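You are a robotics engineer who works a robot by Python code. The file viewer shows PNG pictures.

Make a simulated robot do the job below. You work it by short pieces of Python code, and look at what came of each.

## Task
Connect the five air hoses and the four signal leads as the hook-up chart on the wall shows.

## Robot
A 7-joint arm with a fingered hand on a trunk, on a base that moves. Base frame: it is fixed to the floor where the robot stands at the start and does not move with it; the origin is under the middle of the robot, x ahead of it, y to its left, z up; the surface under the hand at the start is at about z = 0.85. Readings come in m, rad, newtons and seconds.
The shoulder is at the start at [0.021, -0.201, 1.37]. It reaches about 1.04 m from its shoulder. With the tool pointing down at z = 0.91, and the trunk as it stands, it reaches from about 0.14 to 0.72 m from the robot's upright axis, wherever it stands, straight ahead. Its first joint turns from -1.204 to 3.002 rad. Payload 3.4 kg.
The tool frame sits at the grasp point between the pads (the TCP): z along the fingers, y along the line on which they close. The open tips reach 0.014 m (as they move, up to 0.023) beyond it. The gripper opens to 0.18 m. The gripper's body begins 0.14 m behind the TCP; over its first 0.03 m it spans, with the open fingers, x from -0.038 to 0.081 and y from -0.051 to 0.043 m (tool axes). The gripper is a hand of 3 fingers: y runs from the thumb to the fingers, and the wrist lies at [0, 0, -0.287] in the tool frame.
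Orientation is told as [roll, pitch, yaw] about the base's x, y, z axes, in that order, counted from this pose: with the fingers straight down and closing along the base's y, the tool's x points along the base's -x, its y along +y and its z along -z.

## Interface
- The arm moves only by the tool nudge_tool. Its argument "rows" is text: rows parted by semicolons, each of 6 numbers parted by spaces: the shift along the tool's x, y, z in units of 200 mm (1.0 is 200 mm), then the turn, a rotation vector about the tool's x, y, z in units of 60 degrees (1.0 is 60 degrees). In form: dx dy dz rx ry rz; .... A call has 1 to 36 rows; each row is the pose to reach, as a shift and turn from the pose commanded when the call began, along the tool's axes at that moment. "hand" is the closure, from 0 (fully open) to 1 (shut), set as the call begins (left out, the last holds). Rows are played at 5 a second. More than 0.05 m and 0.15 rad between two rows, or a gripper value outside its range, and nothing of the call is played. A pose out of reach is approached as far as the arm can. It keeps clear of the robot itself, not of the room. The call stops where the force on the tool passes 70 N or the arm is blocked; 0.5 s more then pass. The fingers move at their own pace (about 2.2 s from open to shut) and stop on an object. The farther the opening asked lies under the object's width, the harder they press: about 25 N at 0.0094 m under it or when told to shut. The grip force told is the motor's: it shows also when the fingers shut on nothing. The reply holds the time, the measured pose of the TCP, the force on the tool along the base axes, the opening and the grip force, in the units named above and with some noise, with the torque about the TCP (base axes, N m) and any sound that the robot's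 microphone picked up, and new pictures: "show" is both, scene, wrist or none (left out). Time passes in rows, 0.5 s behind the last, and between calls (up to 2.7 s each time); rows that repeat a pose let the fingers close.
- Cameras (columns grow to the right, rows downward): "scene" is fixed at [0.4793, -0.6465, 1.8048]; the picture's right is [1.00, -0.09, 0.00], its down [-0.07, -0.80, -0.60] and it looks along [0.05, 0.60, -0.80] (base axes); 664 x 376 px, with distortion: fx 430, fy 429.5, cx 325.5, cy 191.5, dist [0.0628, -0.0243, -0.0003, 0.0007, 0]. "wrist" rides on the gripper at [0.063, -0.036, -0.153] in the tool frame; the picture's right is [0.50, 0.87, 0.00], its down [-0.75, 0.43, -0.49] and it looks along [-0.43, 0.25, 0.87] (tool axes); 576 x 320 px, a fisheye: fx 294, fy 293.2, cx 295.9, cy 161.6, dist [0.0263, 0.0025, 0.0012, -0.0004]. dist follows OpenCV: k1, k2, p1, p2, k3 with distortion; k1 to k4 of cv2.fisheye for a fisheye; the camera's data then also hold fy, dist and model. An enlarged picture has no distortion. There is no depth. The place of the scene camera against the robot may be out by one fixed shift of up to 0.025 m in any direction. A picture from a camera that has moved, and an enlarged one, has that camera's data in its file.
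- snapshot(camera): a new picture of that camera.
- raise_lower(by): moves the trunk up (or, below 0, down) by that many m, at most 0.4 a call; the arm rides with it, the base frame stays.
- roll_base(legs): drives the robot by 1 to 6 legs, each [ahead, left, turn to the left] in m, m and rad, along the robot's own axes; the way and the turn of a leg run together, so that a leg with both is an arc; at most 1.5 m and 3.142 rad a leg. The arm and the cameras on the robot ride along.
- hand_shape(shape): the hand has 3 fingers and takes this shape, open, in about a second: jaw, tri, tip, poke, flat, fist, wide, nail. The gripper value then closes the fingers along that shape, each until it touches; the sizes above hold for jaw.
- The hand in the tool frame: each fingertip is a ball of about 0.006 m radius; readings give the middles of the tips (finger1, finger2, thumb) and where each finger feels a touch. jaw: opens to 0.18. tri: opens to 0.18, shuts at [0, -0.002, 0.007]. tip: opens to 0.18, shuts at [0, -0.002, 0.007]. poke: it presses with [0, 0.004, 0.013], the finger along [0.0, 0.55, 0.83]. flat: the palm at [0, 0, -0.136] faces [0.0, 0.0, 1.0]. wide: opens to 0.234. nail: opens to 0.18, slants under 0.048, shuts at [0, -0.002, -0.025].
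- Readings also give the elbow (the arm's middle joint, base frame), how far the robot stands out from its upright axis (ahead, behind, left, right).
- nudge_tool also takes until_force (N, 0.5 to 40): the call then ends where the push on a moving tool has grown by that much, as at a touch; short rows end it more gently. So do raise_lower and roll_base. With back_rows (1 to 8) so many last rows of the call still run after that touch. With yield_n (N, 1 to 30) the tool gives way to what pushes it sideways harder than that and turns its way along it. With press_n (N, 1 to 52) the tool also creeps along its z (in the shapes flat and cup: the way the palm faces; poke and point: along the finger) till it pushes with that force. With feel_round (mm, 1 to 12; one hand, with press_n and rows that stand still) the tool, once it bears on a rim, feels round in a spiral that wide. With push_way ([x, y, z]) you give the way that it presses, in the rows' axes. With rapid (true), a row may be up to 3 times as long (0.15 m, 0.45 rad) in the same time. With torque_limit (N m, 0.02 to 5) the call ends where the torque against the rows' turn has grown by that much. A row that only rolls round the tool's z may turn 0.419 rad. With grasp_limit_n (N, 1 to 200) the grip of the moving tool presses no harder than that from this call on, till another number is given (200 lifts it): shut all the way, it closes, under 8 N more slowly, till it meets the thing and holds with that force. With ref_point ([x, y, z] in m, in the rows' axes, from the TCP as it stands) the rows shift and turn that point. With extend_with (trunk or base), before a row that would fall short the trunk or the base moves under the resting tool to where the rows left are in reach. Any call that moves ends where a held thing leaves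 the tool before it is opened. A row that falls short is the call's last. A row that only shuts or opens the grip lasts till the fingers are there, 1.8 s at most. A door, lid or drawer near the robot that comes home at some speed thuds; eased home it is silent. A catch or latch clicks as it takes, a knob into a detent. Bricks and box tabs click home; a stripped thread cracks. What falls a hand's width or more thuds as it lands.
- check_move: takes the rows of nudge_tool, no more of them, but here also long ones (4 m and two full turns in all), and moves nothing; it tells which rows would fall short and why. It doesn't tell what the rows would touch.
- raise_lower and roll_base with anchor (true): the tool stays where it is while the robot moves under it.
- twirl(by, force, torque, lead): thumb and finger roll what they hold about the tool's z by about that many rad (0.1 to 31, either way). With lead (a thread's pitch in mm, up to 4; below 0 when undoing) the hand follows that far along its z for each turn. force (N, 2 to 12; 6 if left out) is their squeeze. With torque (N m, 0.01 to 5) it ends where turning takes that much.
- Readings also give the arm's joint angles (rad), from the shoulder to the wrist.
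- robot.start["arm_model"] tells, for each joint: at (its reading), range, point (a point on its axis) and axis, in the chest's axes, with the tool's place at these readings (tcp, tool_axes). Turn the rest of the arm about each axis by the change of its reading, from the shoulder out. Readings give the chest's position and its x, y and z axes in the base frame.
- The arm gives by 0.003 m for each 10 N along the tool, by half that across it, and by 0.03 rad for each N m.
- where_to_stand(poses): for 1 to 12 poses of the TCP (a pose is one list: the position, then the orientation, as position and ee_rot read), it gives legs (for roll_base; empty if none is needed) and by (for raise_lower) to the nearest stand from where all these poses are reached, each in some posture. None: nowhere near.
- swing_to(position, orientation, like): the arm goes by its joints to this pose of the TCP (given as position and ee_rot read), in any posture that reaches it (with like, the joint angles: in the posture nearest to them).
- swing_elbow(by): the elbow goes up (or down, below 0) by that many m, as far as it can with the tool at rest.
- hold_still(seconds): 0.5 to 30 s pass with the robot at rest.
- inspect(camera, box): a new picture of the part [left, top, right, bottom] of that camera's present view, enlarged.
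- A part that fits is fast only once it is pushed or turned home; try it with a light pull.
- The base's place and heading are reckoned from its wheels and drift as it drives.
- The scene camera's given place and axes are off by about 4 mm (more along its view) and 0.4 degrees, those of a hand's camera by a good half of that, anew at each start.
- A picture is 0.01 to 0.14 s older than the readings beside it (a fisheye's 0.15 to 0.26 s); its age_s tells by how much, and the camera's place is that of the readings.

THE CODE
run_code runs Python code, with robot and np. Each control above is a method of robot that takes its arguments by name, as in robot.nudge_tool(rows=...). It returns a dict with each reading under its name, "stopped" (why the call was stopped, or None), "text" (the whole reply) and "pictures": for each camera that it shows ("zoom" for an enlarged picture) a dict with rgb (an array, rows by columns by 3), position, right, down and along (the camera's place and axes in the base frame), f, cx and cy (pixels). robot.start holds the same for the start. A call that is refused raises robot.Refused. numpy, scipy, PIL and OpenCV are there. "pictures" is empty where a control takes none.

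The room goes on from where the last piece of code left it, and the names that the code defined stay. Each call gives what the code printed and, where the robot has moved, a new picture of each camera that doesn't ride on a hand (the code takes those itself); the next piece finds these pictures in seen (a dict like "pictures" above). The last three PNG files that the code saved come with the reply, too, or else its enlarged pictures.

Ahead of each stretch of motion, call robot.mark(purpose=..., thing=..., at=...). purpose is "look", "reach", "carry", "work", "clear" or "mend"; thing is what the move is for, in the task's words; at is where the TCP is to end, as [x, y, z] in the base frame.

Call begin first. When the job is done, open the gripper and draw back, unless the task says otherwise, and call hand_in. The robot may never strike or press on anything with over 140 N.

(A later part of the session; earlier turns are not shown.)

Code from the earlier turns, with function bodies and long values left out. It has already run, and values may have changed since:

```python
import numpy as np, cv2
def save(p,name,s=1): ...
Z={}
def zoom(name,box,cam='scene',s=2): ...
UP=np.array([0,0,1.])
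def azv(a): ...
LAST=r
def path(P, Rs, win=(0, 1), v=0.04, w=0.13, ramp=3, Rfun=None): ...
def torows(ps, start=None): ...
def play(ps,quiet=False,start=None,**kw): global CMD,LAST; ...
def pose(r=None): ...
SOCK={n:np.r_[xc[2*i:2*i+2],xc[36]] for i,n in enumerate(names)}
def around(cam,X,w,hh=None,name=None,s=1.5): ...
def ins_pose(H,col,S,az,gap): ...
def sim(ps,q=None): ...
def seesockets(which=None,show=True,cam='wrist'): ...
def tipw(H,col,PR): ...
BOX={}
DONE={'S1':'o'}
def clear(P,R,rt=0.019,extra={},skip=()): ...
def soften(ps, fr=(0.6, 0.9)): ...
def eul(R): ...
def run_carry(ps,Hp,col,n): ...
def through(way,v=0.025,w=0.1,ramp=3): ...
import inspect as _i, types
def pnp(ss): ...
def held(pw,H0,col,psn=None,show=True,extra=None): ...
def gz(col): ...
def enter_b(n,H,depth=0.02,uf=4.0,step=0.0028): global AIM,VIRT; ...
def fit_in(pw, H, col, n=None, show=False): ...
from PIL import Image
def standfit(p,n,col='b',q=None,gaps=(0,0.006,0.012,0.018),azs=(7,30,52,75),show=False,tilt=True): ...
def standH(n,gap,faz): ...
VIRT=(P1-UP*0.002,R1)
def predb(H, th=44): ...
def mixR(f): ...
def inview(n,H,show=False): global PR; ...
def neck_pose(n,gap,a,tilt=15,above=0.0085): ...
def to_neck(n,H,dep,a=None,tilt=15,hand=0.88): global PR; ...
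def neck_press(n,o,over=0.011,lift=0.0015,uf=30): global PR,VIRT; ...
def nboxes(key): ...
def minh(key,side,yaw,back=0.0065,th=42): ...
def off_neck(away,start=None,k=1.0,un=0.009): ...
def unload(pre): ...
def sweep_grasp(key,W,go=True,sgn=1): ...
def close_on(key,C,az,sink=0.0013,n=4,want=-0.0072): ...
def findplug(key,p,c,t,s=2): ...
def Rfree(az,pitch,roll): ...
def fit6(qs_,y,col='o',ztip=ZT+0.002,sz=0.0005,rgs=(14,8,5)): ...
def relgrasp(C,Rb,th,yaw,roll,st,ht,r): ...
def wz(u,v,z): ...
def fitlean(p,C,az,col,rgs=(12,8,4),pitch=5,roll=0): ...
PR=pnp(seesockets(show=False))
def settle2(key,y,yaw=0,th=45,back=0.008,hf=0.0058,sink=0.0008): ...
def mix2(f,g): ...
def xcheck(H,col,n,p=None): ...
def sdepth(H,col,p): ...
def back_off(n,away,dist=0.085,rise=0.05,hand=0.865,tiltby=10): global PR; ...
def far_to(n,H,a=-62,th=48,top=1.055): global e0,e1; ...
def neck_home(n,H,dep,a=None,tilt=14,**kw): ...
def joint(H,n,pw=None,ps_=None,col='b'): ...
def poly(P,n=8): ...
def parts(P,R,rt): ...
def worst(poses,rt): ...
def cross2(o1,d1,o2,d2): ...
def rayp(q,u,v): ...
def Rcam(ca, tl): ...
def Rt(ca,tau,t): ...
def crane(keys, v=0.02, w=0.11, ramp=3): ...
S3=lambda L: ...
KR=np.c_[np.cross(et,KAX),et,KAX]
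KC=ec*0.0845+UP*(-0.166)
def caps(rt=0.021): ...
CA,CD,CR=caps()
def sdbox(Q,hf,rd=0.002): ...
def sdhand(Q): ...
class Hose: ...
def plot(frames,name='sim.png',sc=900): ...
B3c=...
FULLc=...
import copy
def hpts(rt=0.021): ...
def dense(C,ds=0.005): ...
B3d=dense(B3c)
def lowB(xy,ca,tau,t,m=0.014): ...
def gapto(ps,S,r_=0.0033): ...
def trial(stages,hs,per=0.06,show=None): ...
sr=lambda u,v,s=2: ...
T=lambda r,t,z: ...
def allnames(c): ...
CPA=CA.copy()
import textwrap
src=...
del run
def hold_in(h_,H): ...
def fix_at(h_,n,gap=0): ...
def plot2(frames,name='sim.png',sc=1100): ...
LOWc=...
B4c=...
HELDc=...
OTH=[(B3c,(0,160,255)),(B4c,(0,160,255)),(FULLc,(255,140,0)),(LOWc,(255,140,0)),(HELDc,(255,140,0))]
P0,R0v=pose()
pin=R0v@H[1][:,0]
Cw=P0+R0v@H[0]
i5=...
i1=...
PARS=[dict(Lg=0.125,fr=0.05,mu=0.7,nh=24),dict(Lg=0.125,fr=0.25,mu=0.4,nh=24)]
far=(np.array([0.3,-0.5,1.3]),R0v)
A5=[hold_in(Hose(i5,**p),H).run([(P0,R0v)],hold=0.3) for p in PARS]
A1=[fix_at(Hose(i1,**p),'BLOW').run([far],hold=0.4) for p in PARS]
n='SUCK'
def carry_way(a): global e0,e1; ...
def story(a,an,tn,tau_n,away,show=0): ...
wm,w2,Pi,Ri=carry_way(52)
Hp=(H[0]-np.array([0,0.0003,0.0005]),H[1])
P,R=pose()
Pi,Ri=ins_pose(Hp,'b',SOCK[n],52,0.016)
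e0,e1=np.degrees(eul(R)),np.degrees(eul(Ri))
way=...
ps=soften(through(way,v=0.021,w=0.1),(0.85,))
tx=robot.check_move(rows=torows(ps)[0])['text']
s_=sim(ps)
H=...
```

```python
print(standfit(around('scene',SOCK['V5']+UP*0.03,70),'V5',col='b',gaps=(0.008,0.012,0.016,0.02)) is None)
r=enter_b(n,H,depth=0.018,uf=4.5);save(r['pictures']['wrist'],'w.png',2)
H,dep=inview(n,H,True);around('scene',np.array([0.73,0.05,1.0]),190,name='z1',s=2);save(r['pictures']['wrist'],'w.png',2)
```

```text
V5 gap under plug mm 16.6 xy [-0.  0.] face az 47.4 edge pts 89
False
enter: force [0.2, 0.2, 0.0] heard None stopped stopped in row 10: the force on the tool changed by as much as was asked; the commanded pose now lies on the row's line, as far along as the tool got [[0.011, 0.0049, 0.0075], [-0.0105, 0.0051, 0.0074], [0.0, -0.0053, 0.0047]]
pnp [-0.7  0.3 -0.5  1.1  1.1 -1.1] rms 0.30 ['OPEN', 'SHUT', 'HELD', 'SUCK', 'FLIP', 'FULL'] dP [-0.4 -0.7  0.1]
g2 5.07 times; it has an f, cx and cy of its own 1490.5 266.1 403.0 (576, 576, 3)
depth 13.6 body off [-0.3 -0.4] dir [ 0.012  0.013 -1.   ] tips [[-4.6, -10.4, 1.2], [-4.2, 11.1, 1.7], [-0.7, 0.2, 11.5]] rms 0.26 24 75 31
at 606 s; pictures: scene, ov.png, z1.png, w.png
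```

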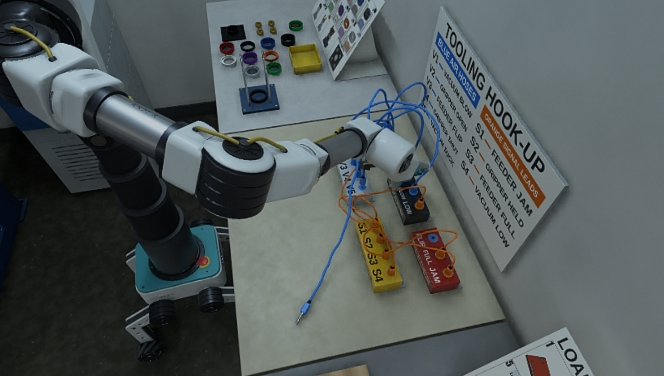

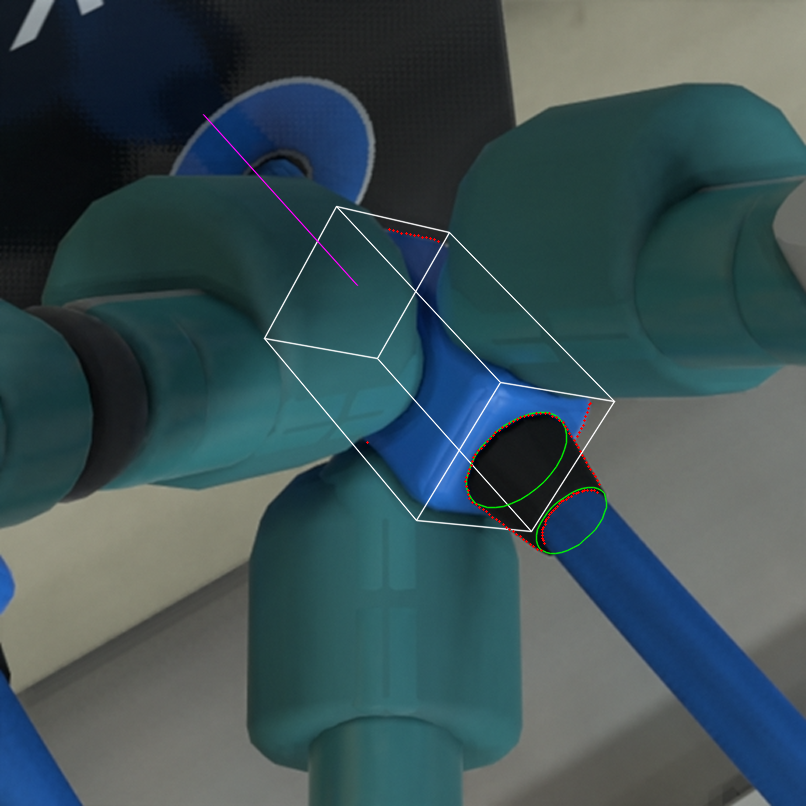

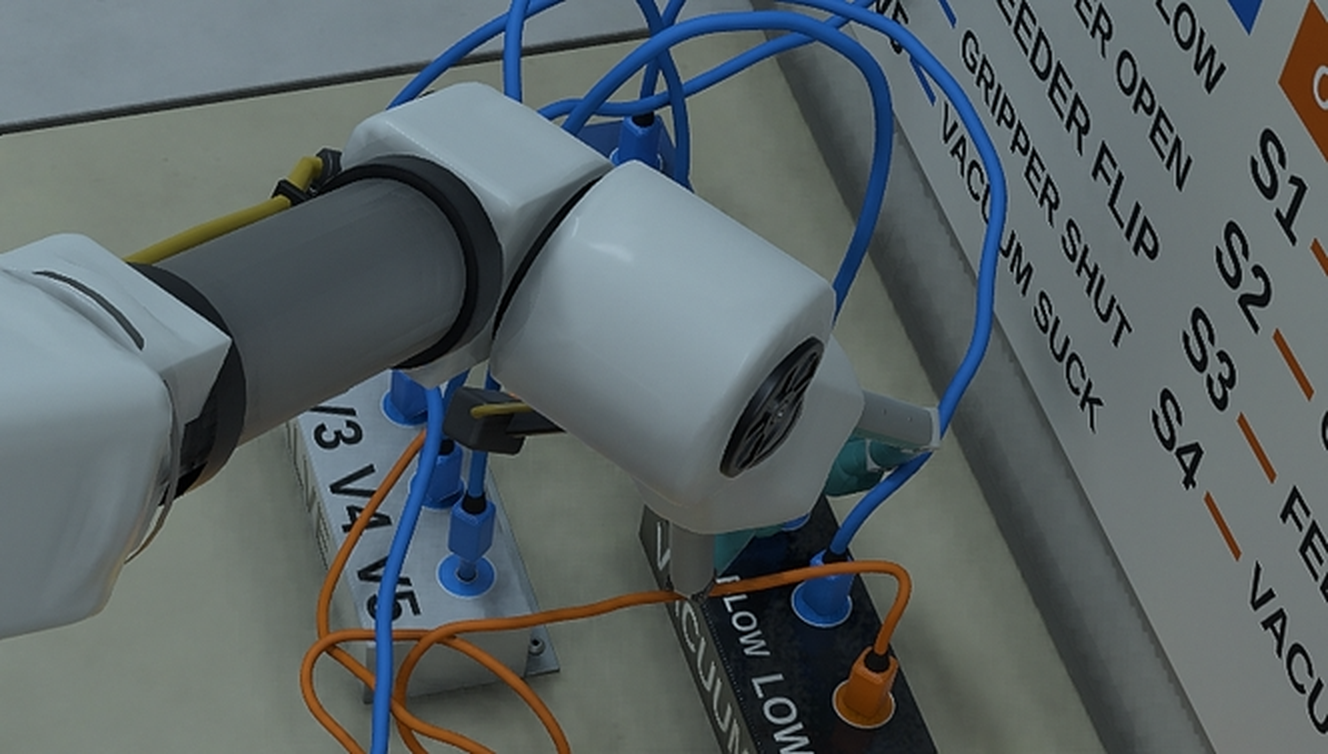

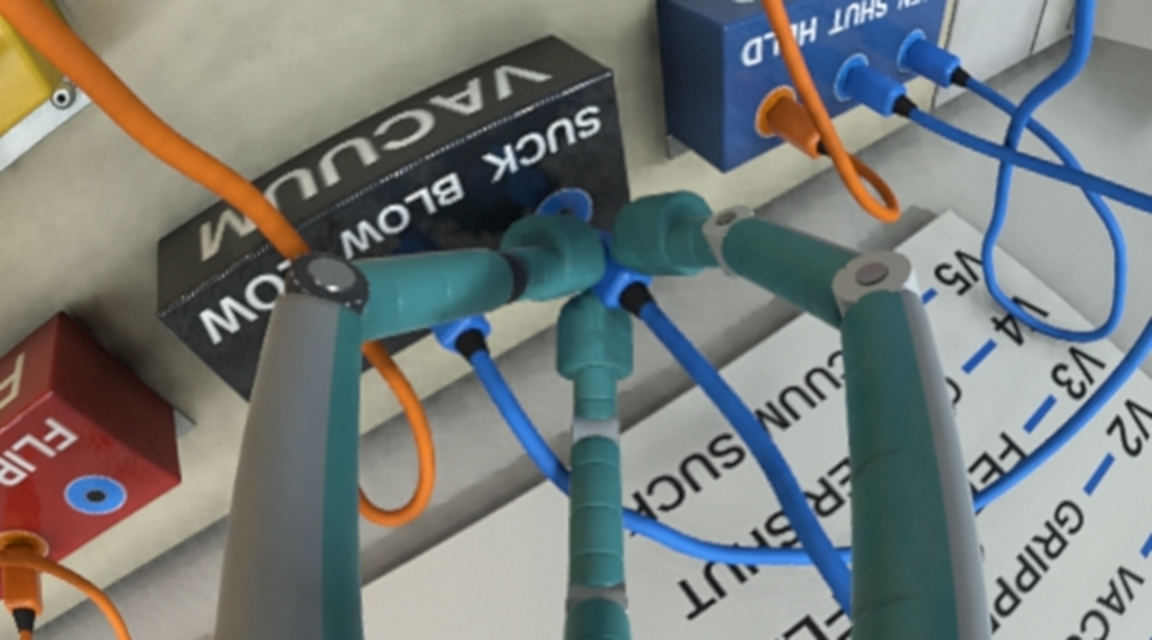

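```python
o=to_neck(n,H,dep,a=64,tilt=16);print(LAST.get('heard'),pose()[0]+pose()[1]@KC)
around('scene',np.array([0.73,0.05,1.02]),200,name='z1',s=2);save(LAST['pictures']['wrist'],'w.png',2)
```

```text
8 every row is in reach
 [ 1.53  0.61 -1.92  1.2   1.8  -0.95 -0.42  0.    0.45 -0.16  1.35] (np.float64(10.9), 'plug BLOW')
[-0.5, -0.3, 0.4] 0.0215 None None
pnp [-2.3 -0.8  0.   1.6  2.  -0.5] rms 0.52 ['OPEN', 'SHUT', 'HELD', 'SUCK', 'BLOW', 'LOW', 'FLIP'] dP [-0.7 -1.8 -1.1]
g2 4.64 times; it has an f, cx and cy of its own 1362.8 267.7 369.1 (576, 576, 3)
depth 13.5 body off [ 0.3 -0.8] dir [-0.004  0.023 -1.   ] tips [[-24.7, -17.6, -5.8], [-23.5, 11.9, -11.3], [-17.0, 1.4, 15.9]] rms 0.21 67 59 29
still to go [ 1.  -0.5 -0.5]
None [0.688  0.0259 1.0995]
at 608 s; pictures: scene, ov.png, z1.png, w.png
```

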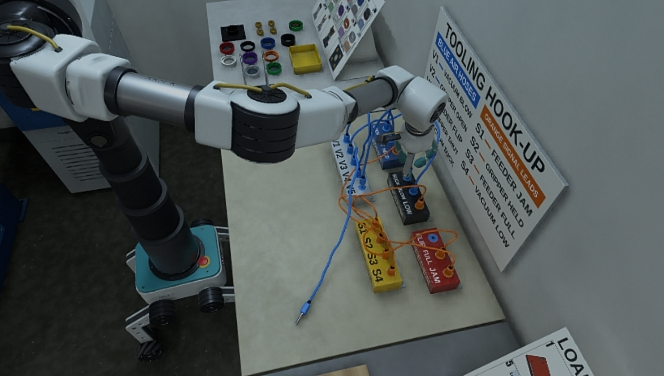

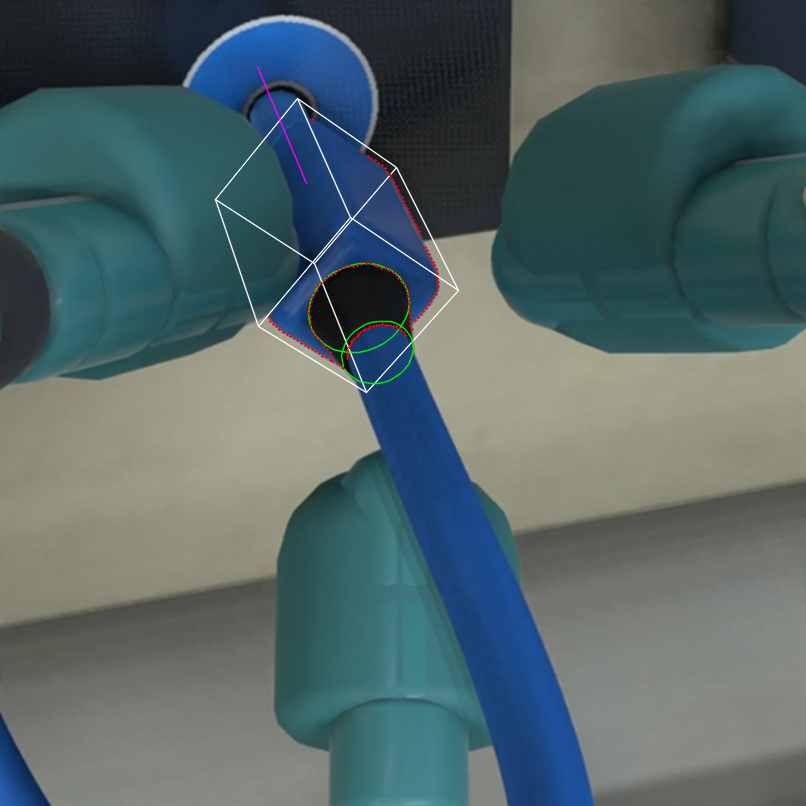

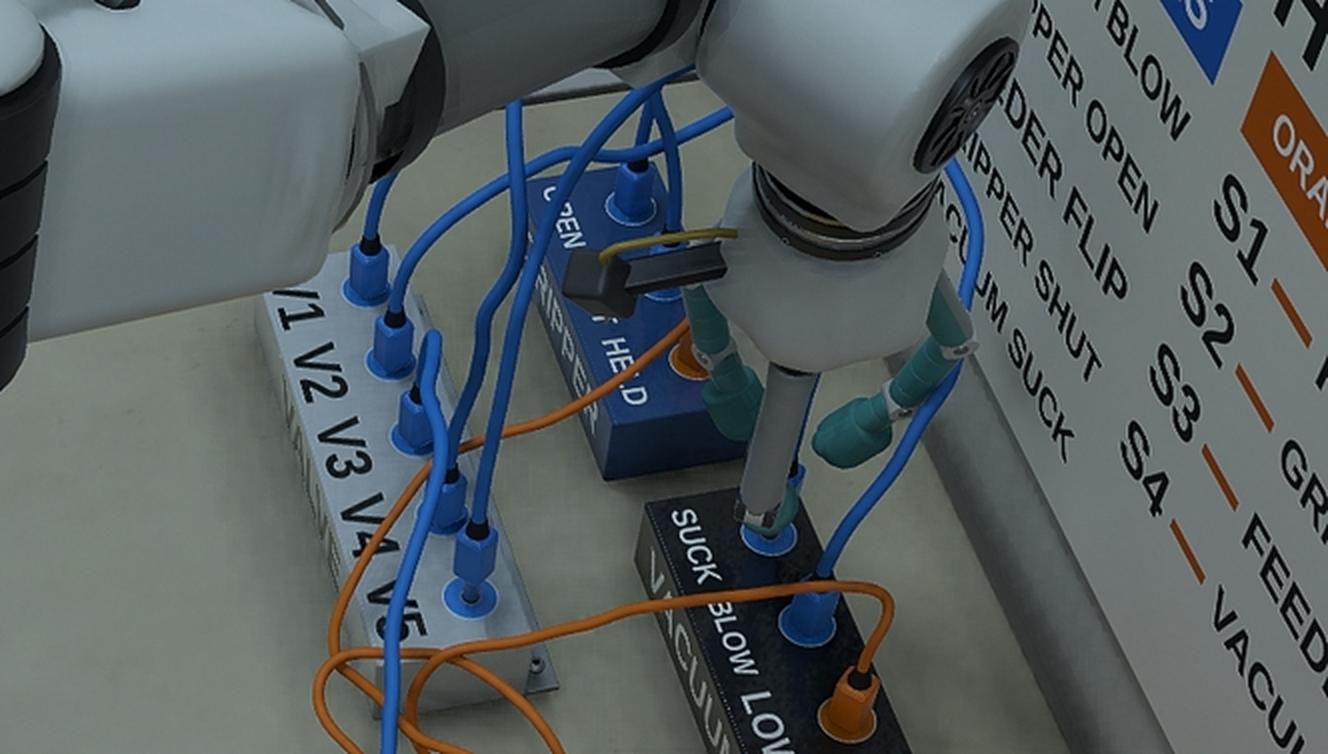

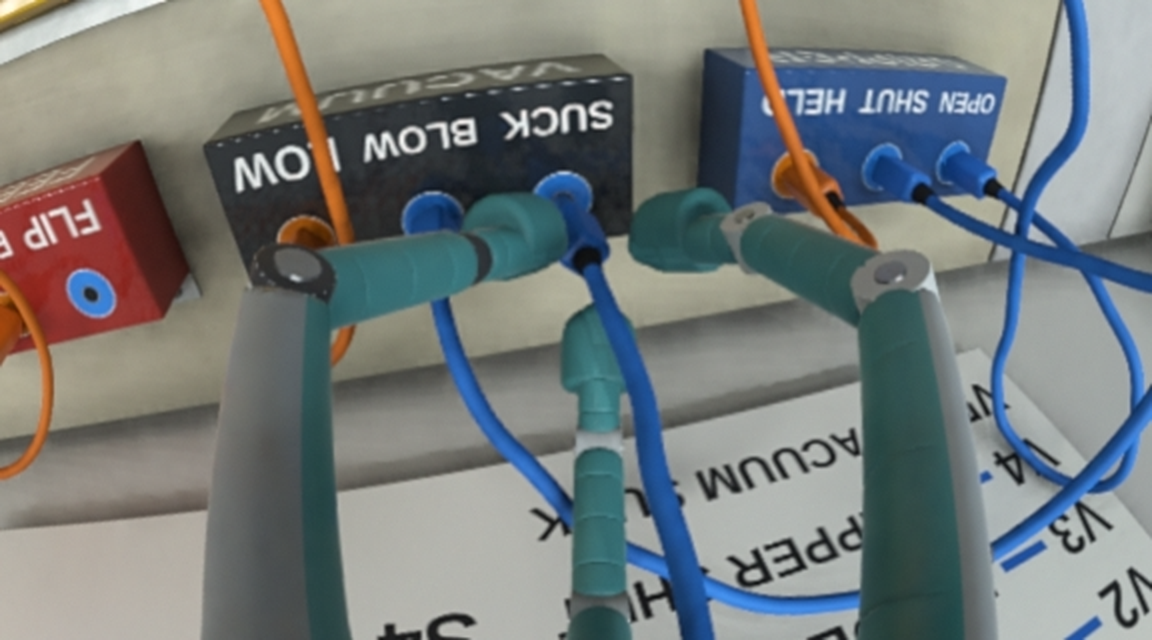

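```python
r=neck_press(n,o,lift=0.0012,over=0.012)
around('scene',np.array([0.73,0.05,1.02]),200,name='z1',s=2);save(r['pictures']['wrist'],'w.png',2)
```

```text
force [-3.0, 0.3, 17.4] heard snap stopped None grip 14.9 [[0.0061, 0.0032, 0.0076], [-0.0073, 0.0052, 0.0091], [-0.0005, -0.0068, 0.0056]]
pnp [-3.4 -0.6 -0.2  1.3  0.8 -1.3] rms 0.51 ['OPEN', 'SHUT', 'HELD', 'SUCK', 'BLOW', 'LOW', 'FLIP'] dP [-0.5 -3.2 -1.1]
tips over the block, mm 33.4
g2 5.61 times; it has an f, cx and cy of its own 1650.8 263.9 384.8 (576, 576, 3)
at 612 s; pictures: scene, h2.png, z1.png, w.png
```

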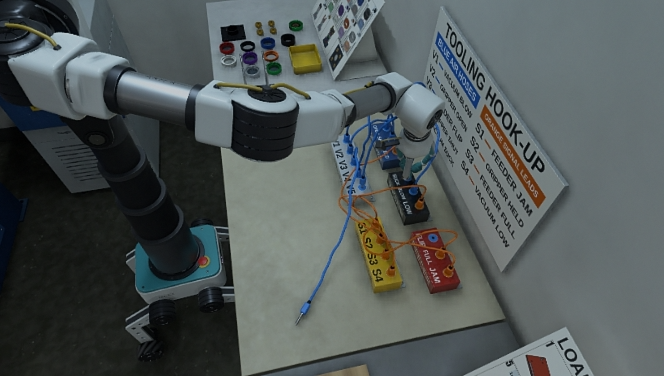

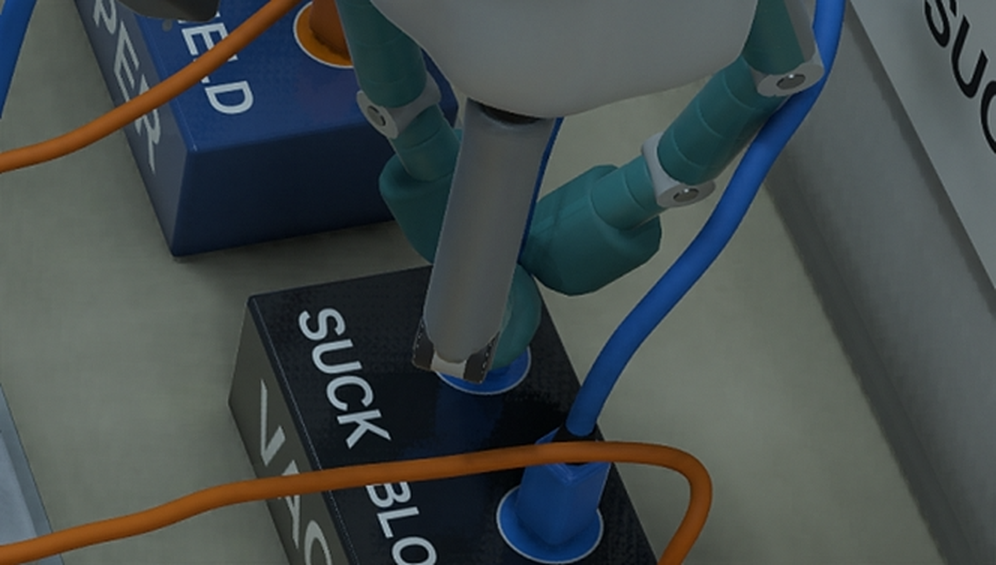

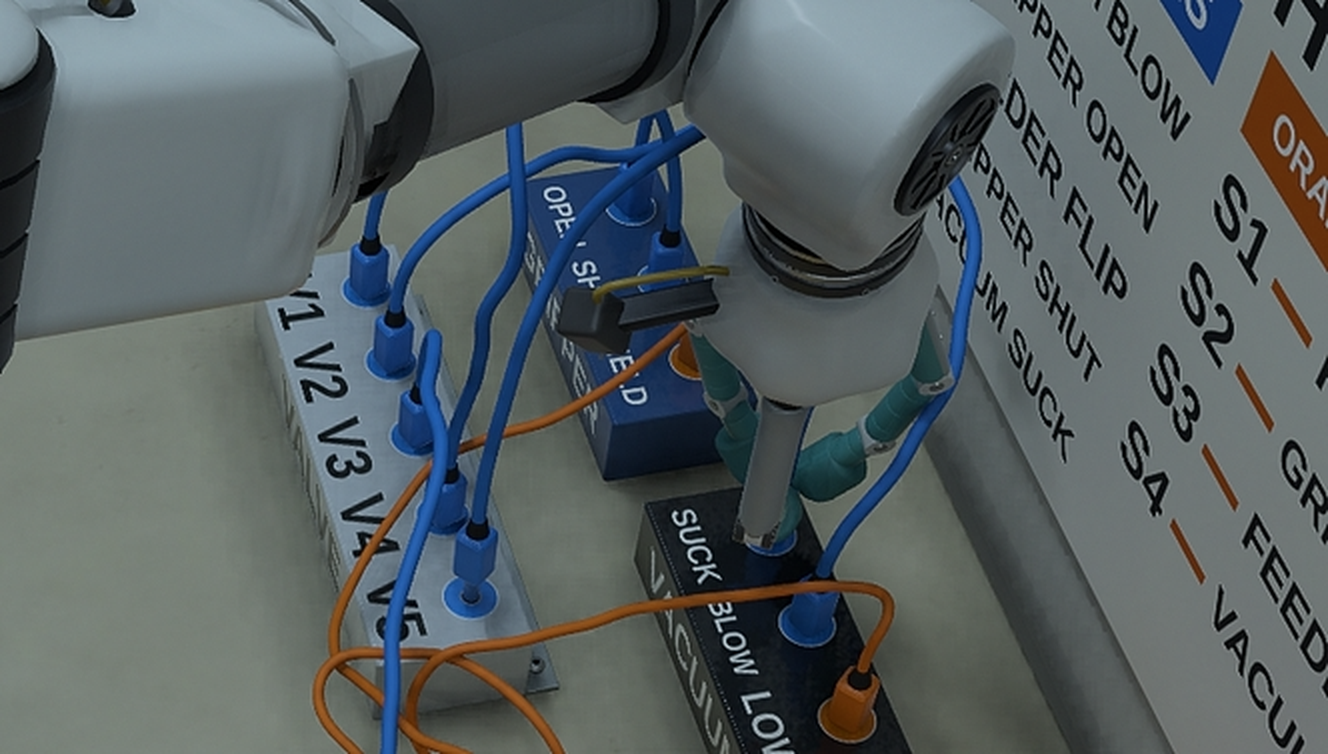

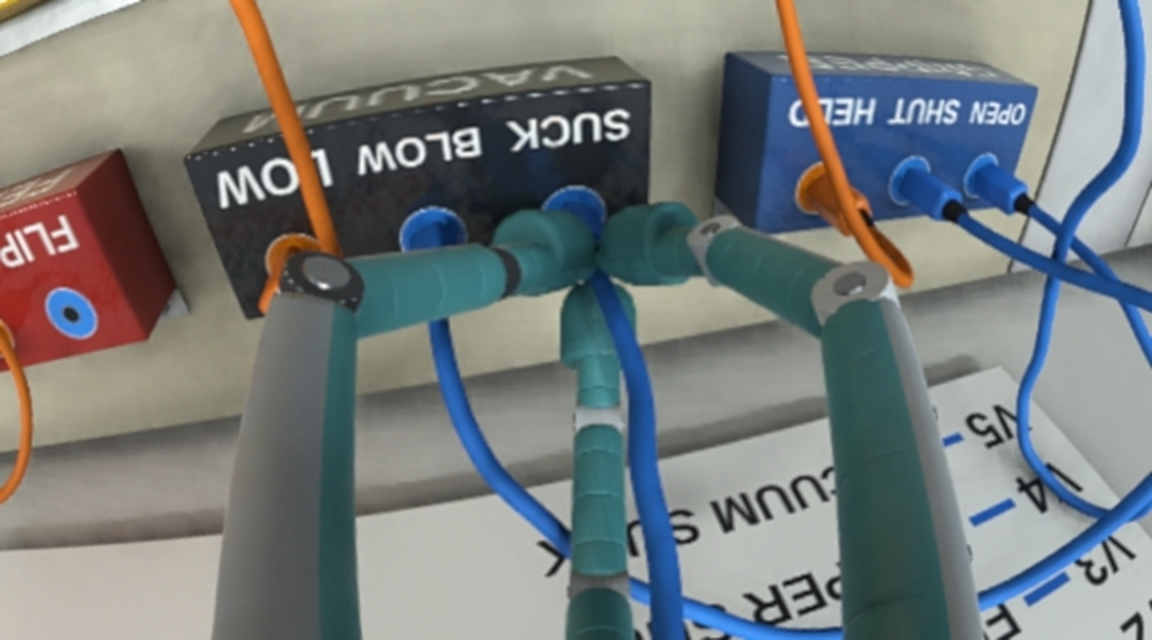

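```python
DONE['SUCK']='b'
P,R=PR;print(P)
i5=[(0.663,0.051,0.944),(0.668,0.055,1.0),(0.685,0.08,1.08),(0.74,0.105,1.13),(0.795,0.10,1.08),(0.80,0.08,1.0),(0.792,0.072,0.927),(0.792,0.072,0.867)]
i1=[(0.643,0.225,0.928),(0.655,0.222,1.0),(0.72,0.21,1.07),(0.81,0.17,1.07),(0.865,0.10,1.02),(0.845,0.05,0.975),(0.805,0.027,0.95),(0.798,0.024,0.927),(0.798,0.024,0.867)]
i3=[(0.654,0.138,0.928),(0.652,0.125,0.975),(0.648,0.08,0.995),(0.635,0.02,0.98),(0.621,-0.037,0.955),(0.6,-0.098,0.93),(0.556,-0.151,0.887),(0.531,-0.188,0.879),(0.49,-0.234,0.865),(0.45,-0.28,0.855)]
A5=[fix_at(Hose(i5,**p),'SUCK').run([(P,R)],hold=0.3) for p in PARS];A1=[fix_at(Hose(i1,**p),'BLOW').run([(P,R)],hold=0.3) for p in PARS]
a,tl=80,13
Pn,Rn=neck_pose('V5',0.0166,a,tl);e0,e1=np.degrees(eul(R)),np.degrees(eul(Rn))
way=[(P+UP*0.003,R),(P+np.array([-0.002,-0.002,0.025]),R),(P+np.array([-0.025,-0.025,0.06]),mixR(0.1)),(np.array([0.715,-0.01,1.015]),mixR(0.6)),(np.array([0.678,-0.012,1.005]),mixR(0.95)),(Pn+np.array([0.002,-0.032,0.03]),Rn)]
st=[through(way[:4],v=0.012),through(way[3:],v=0.012),path([way[-1][0],Pn+np.array([0,-0.008,0.014]),Pn],[Rn,Rn],v=0.008,ramp=2)+[(Pn-UP*0.017,Rn)]]
print('LOW',[gapto(s_,LOWc,0.002) for s_ in st],'B4',[gapto(s_,B4c) for s_ in st],'B3',[gapto(s_,B3d) for s_ in st],'HELD',[gapto(s_,HELDc,0.002) for s_ in st],[min(clear(*x,0.021,skip=('SUCK',)) for x in s_) for s_ in st],sim(sum(st,[]))[-1].round(2))
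fr=[]
for j in range(2):
    h5,h1=copy.deepcopy(A5[j]),copy.deepcopy(A1[j]);o_=[]
    for i,s_ in enumerate(st):
        f5=0
        for x in s_: h5.run([x],per=0.07);h1.run([x],per=0.07);f5=max(f5,h5.touch)
        o_.append([round(f5,2)]+[[(float(c[1]),float(c[2])) for c in h_.hooked() if c[2]<-0.15 and 0<c[1]<0.2] for h_ in (h5,h1)])
        if j==1: fr.append(((h5.x.copy(),h1.x.copy()),s_[-1]))
    print(o_)
plot2(fr)
```

```text
[0.7921 0.07   0.932 ]
LOW [9, 7, 4] B4 [25, 54, 20] B3 [58, -8, -10] HELD [37, 38, -1] [(np.float64(7.4), 'plug BLOW'), (np.float64(62.2), 'plug S1'), (np.float64(14.1), 'plug V4')] [ 1.57  0.85 -2.01  1.69  1.62 -0.92 -0.42  0.    0.4  -0.24  1.37]
[[0, [], []], [0, [], []], [np.float64(0.0), [], []]]
[[0, [], []], [0, [], []], [0, [], []]]
at 612 s; pictures: sim.png
```

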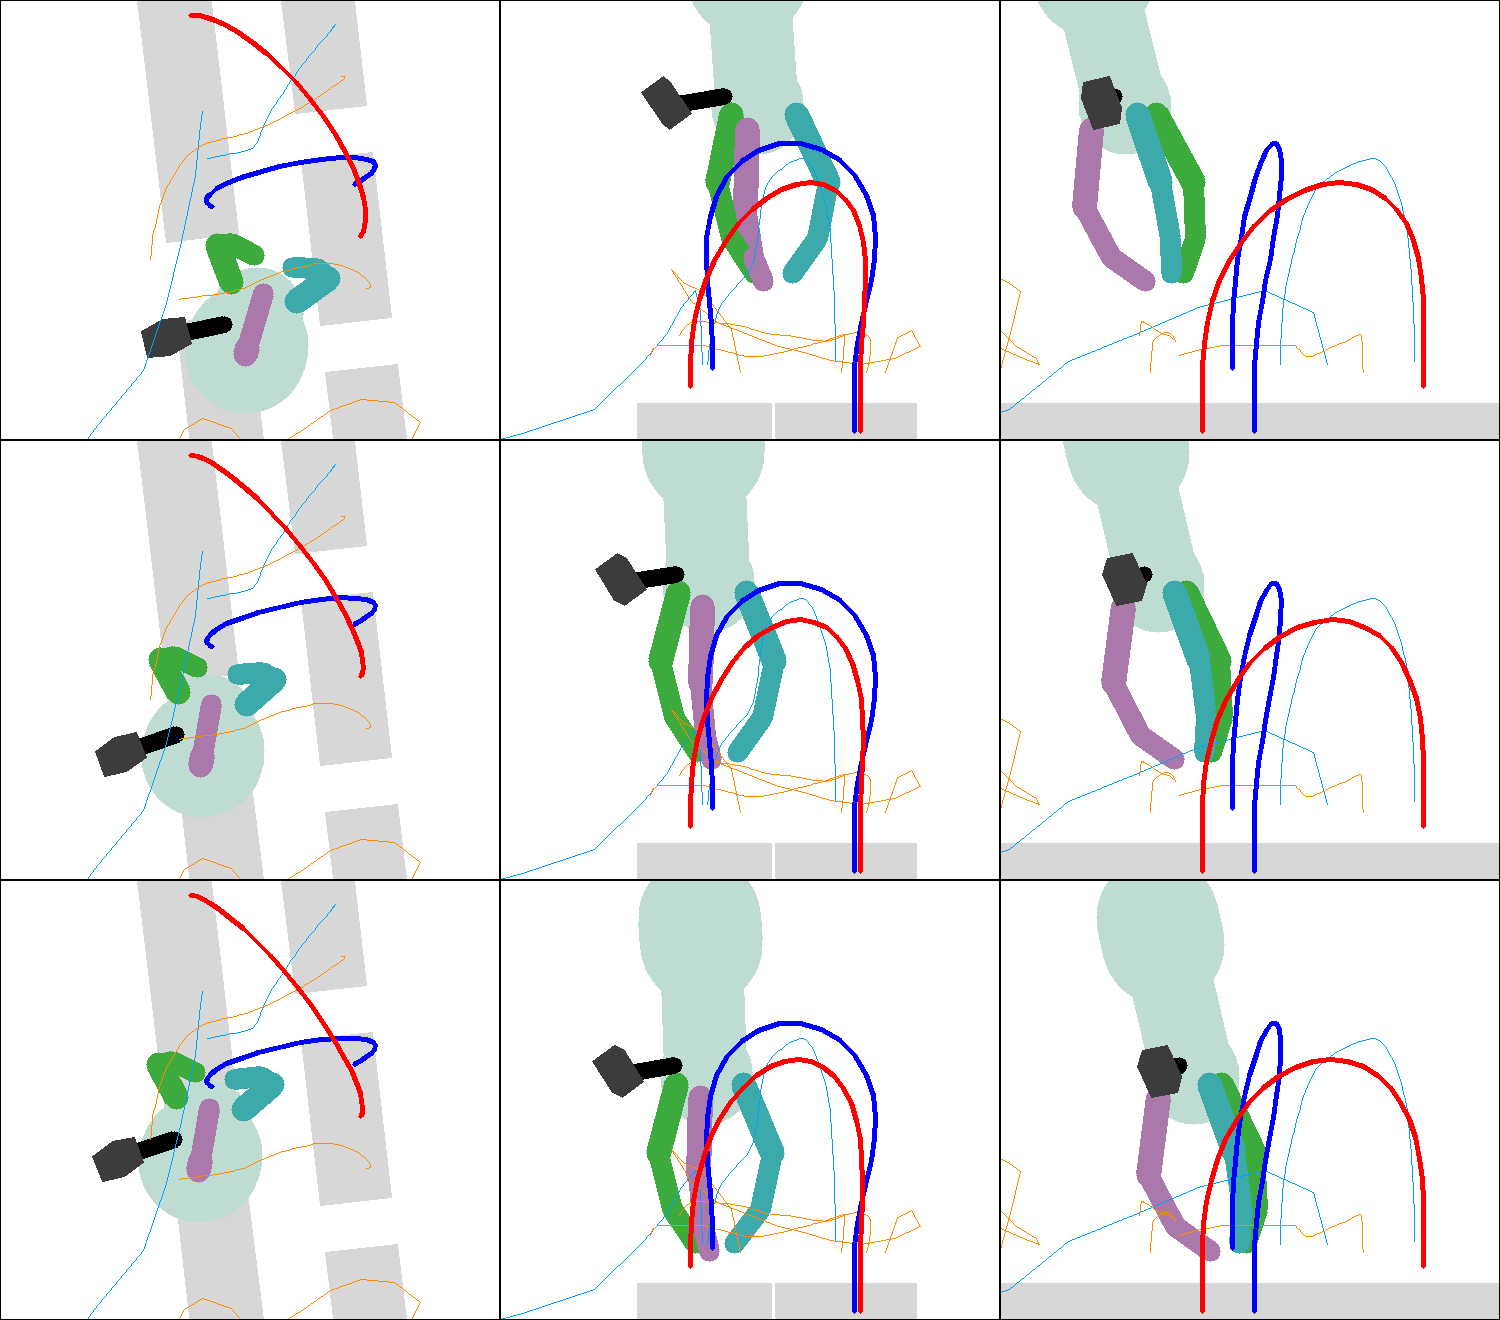

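```python
way[-2]=(np.array([0.684,-0.012,1.008]),mixR(0.95));way[-1]=(Pn+np.array([0.008,-0.03,0.032]),Rn)
ps=[(VIRT[0]*0.35+P*0.65,R),(P+UP*0.003,R)]+soften(through(way,v=0.02,w=0.1),(0.85,))
tx=robot.check_move(rows=torows(ps,VIRT)[0])['text'];print(len(ps),tx[:22],gapto(ps[2:],LOWc,0.002))
if 'every row' in tx:
    robot.mark(purpose='mend',thing='neck of the air hose plug in V5',at=ps[-1][0].round(4).tolist())
    r=play(ps,start=VIRT,hand=0.865,show='wrist',quiet=True);print(r['force'],r['width'],r.get('touch'),r.get('heard'),r['stopped'])
    around('scene',np.array([0.73,0.05,1.02]),200,name='z1',s=2);save(r['pictures']['wrist'],'w.png',2)
    for k in ('SUCK','BLOW'): standfit(around('scene',SOCK[k]+UP*0.018,70),k,col='b',gaps=(0,0.004))
    around('scene',np.array([0.73,0.05,1.02]),200,name='z1',s=2);save(r['pictures']['wrist'],'w.png',2)
```

```text
17 every row is in reach
 10
[-0.2, -0.2, -0.4] 0.0248 None None None
SUCK gap under plug mm -0.3 xy [ 0.4 -0. ] face az 63.7 edge pts 72
BLOW gap under plug mm 0.3 xy [ 0.4 -0.1] face az 24.7 edge pts 31
at 615 s; pictures: scene, z1.png, w.png
```

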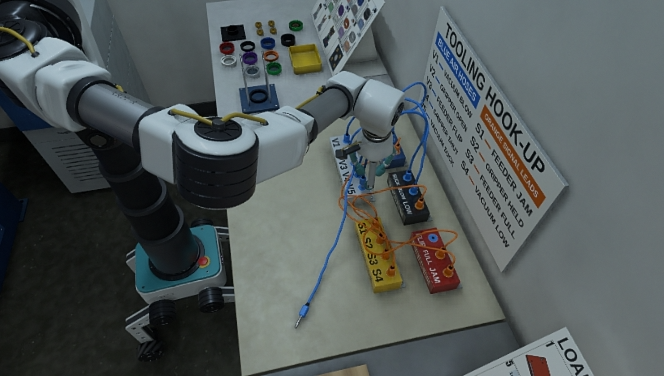

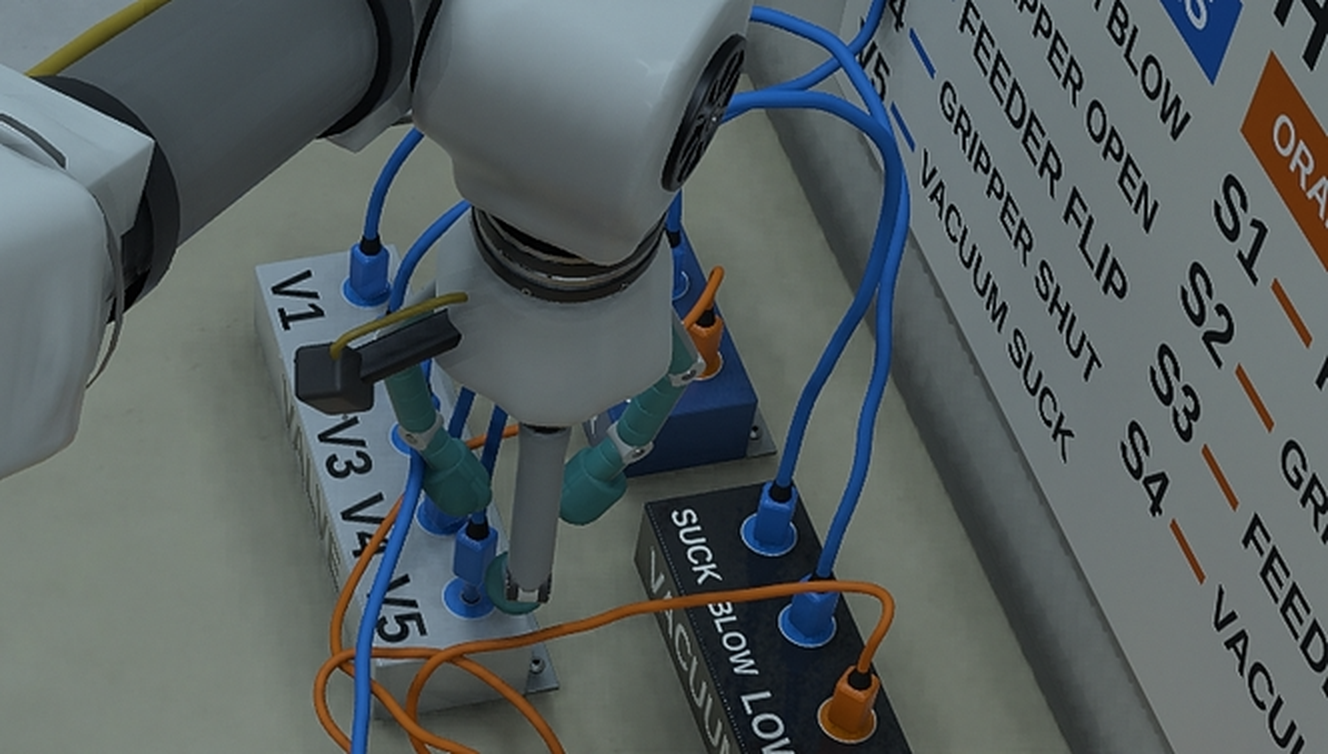

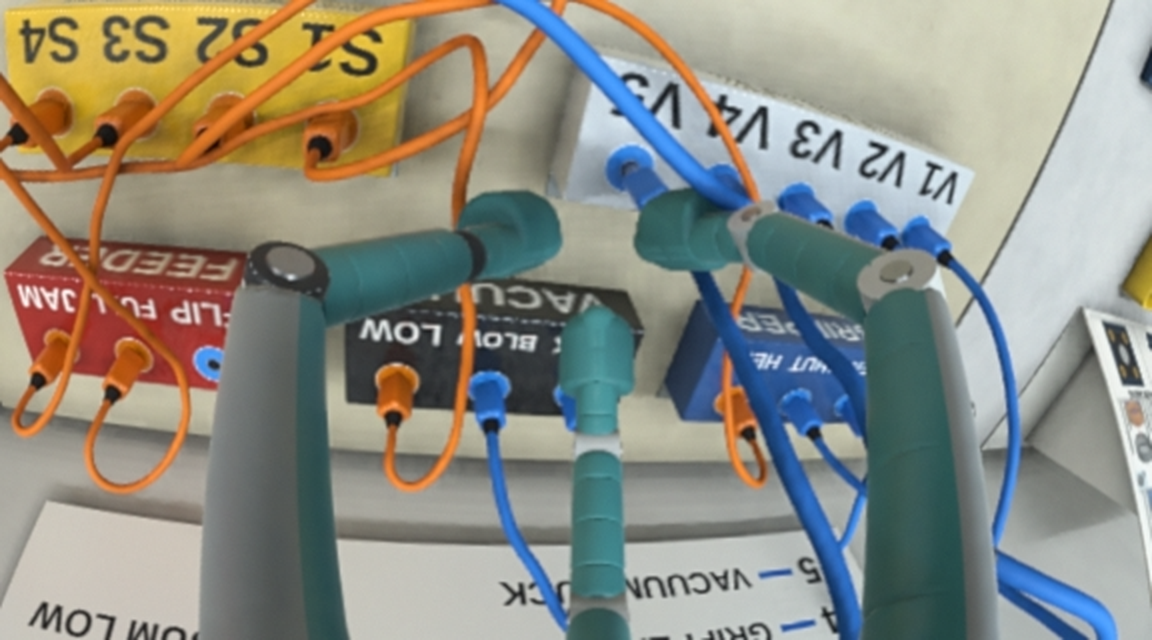

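```python
n='V5';PR=pnp(seesockets(show=False));P,R=PR
g=standfit(around('scene',SOCK[n]+UP*0.03,70),n,col='b',gaps=(0.012,0.016,0.02))
gap=0.0166;Pn,Rn=neck_pose(n,gap,80,13)
ps=soften(path([P,Pn+np.array([0.001,-0.014,0.018]),Pn+np.array([0,-0.002,0.006]),Pn],[R,Rn],v=0.009,ramp=2),(0.85,))
robot.mark(purpose='reach',thing='neck of the air hose plug in V5',at=Pn.round(4).tolist())
r=play(ps,start=PR,show='wrist',quiet=True);print(len(ps),r['force'],r['width'],r.get('touch'),r.get('heard'),r['stopped'])
PR=pnp(seesockets(show=False));zoom('g2',[240,85,360,205],'wrist',1.0)
H2,d2=fit_in(Z['g2'],standH(n,gap,47),'b',n,True)
Pw=neck_pose(n,0.030-d2,80,13)[0];Pw[:2]+=((PR[0]+PR[1]@(H2[0]-H2[1][:,0]*0.018))-SOCK[n])[:2]*0.5;print('still to go',((Pw-PR[0])*1000).round(1));o=(H2,d2,Pw)
around('scene',np.array([0.68,0.05,1.0]),170,name='z1',s=2);save(r['pictures']['wrist'],'w.png',2)
```

```text
drop BLOW 3.3
pnp [-1.9  0.  -2.1 -3.1  0.7 -2.1] rms 0.82 ['V1', 'V2', 'V3', 'V4', 'OPEN', 'SHUT', 'HELD', 'V5', 'LOW', 'S1', 'S2', 'S3', 'S4', 'FLIP', 'FULL', 'JAM'] dP [ 0.1 -2.3  1.6]
V5 gap under plug mm 16.6 xy [-0.2  0. ] face az 47.8 edge pts 76
8 [0.5, 1.3, 0.3] 0.0248 None None None
pnp [-1.2 -2.  -0.3 -4.1 -0.9  0.7] rms 0.78 ['OPEN', 'SHUT', 'HELD', 'V5', 'SUCK', 'BLOW', 'LOW', 'S1', 'S2', 'S3', 'FLIP', 'FULL'] dP [-0.6 -1.6 -0.8]
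g2 4.64 times; it has an f, cx and cy of its own 1362.8 267.7 369.1 (576, 576, 3)
depth 14.9 body off [0.  0.7] dir [ 0.006 -0.028 -1.   ] tips [[-23.0, -18.4, 2.4], [-21.9, 8.0, -16.6], [-16.0, 10.2, 16.3]] rms 0.24 85 60 27
still to go [ 0.6 -0.2  0.9]
at 617 s; pictures: scene, ov.png, z1.png, w.png
```

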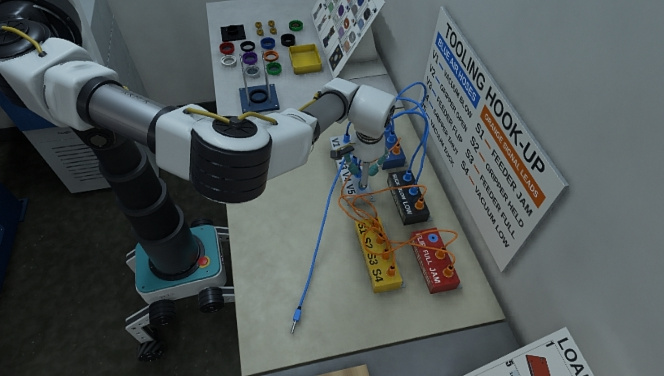

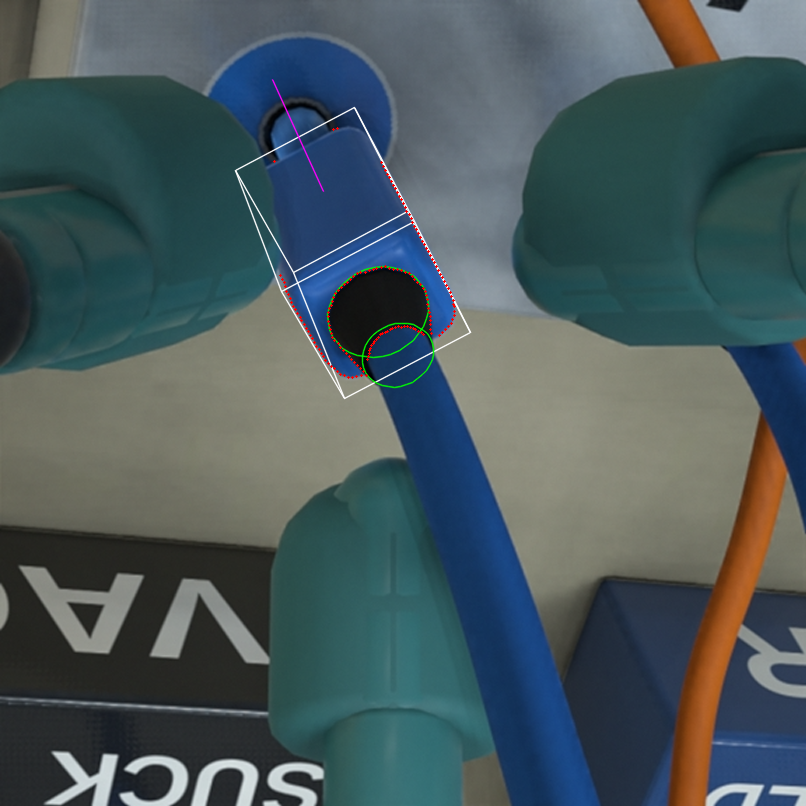

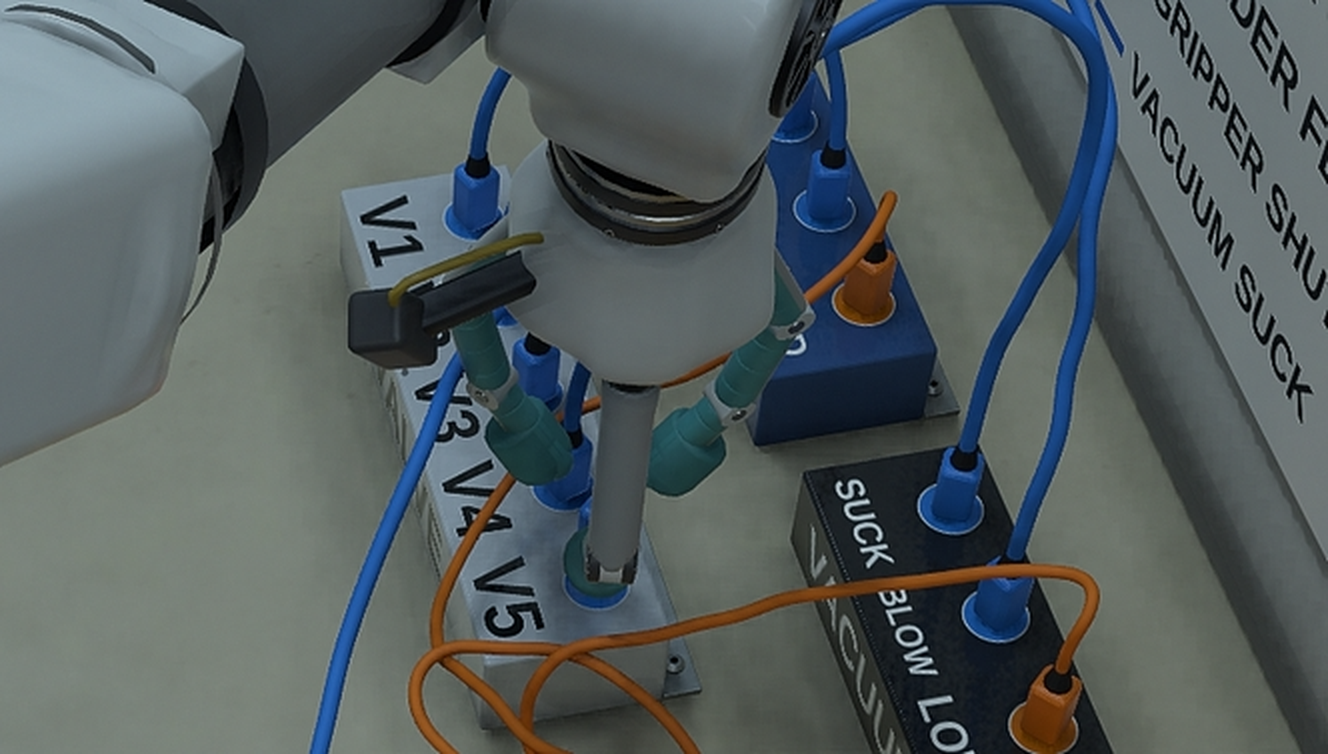

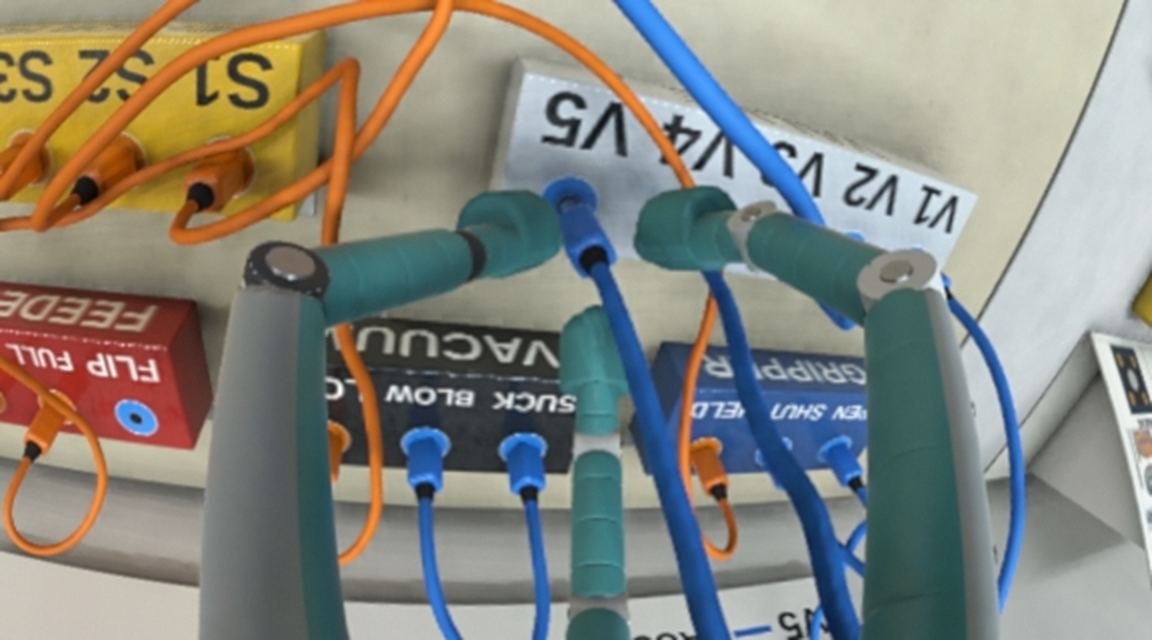

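```python
r=neck_press(n,o,lift=0.002,over=0.012)
around('scene',np.array([0.68,0.05,1.0]),170,name='z1',s=2);save(r['pictures']['wrist'],'w.png',2)
```

```text
force [-1.4, -3.4, 20.5] heard None stopped None grip 9.8 [[0.0081, 0.0056, 0.0067], [-0.0065, 0.0041, 0.0077], [0.0004, -0.0072, 0.0064]]
drop BLOW 3.2
drop SUCK 3.1
pnp [-1.6 -1.6 -0.6 -0.7  0.4 -1.5] rms 0.66 ['V1', 'V2', 'OPEN', 'SHUT', 'HELD', 'V5', 'S1', 'S2', 'FLIP', 'FULL'] dP [-1.  -1.9 -0.7]
tips over the block, mm 33.1
g2 5.61 times; it has an f, cx and cy of its own 1650.8 263.9 384.8 (576, 576, 3)
at 621 s; pictures: scene, h2.png, z1.png, w.png
```

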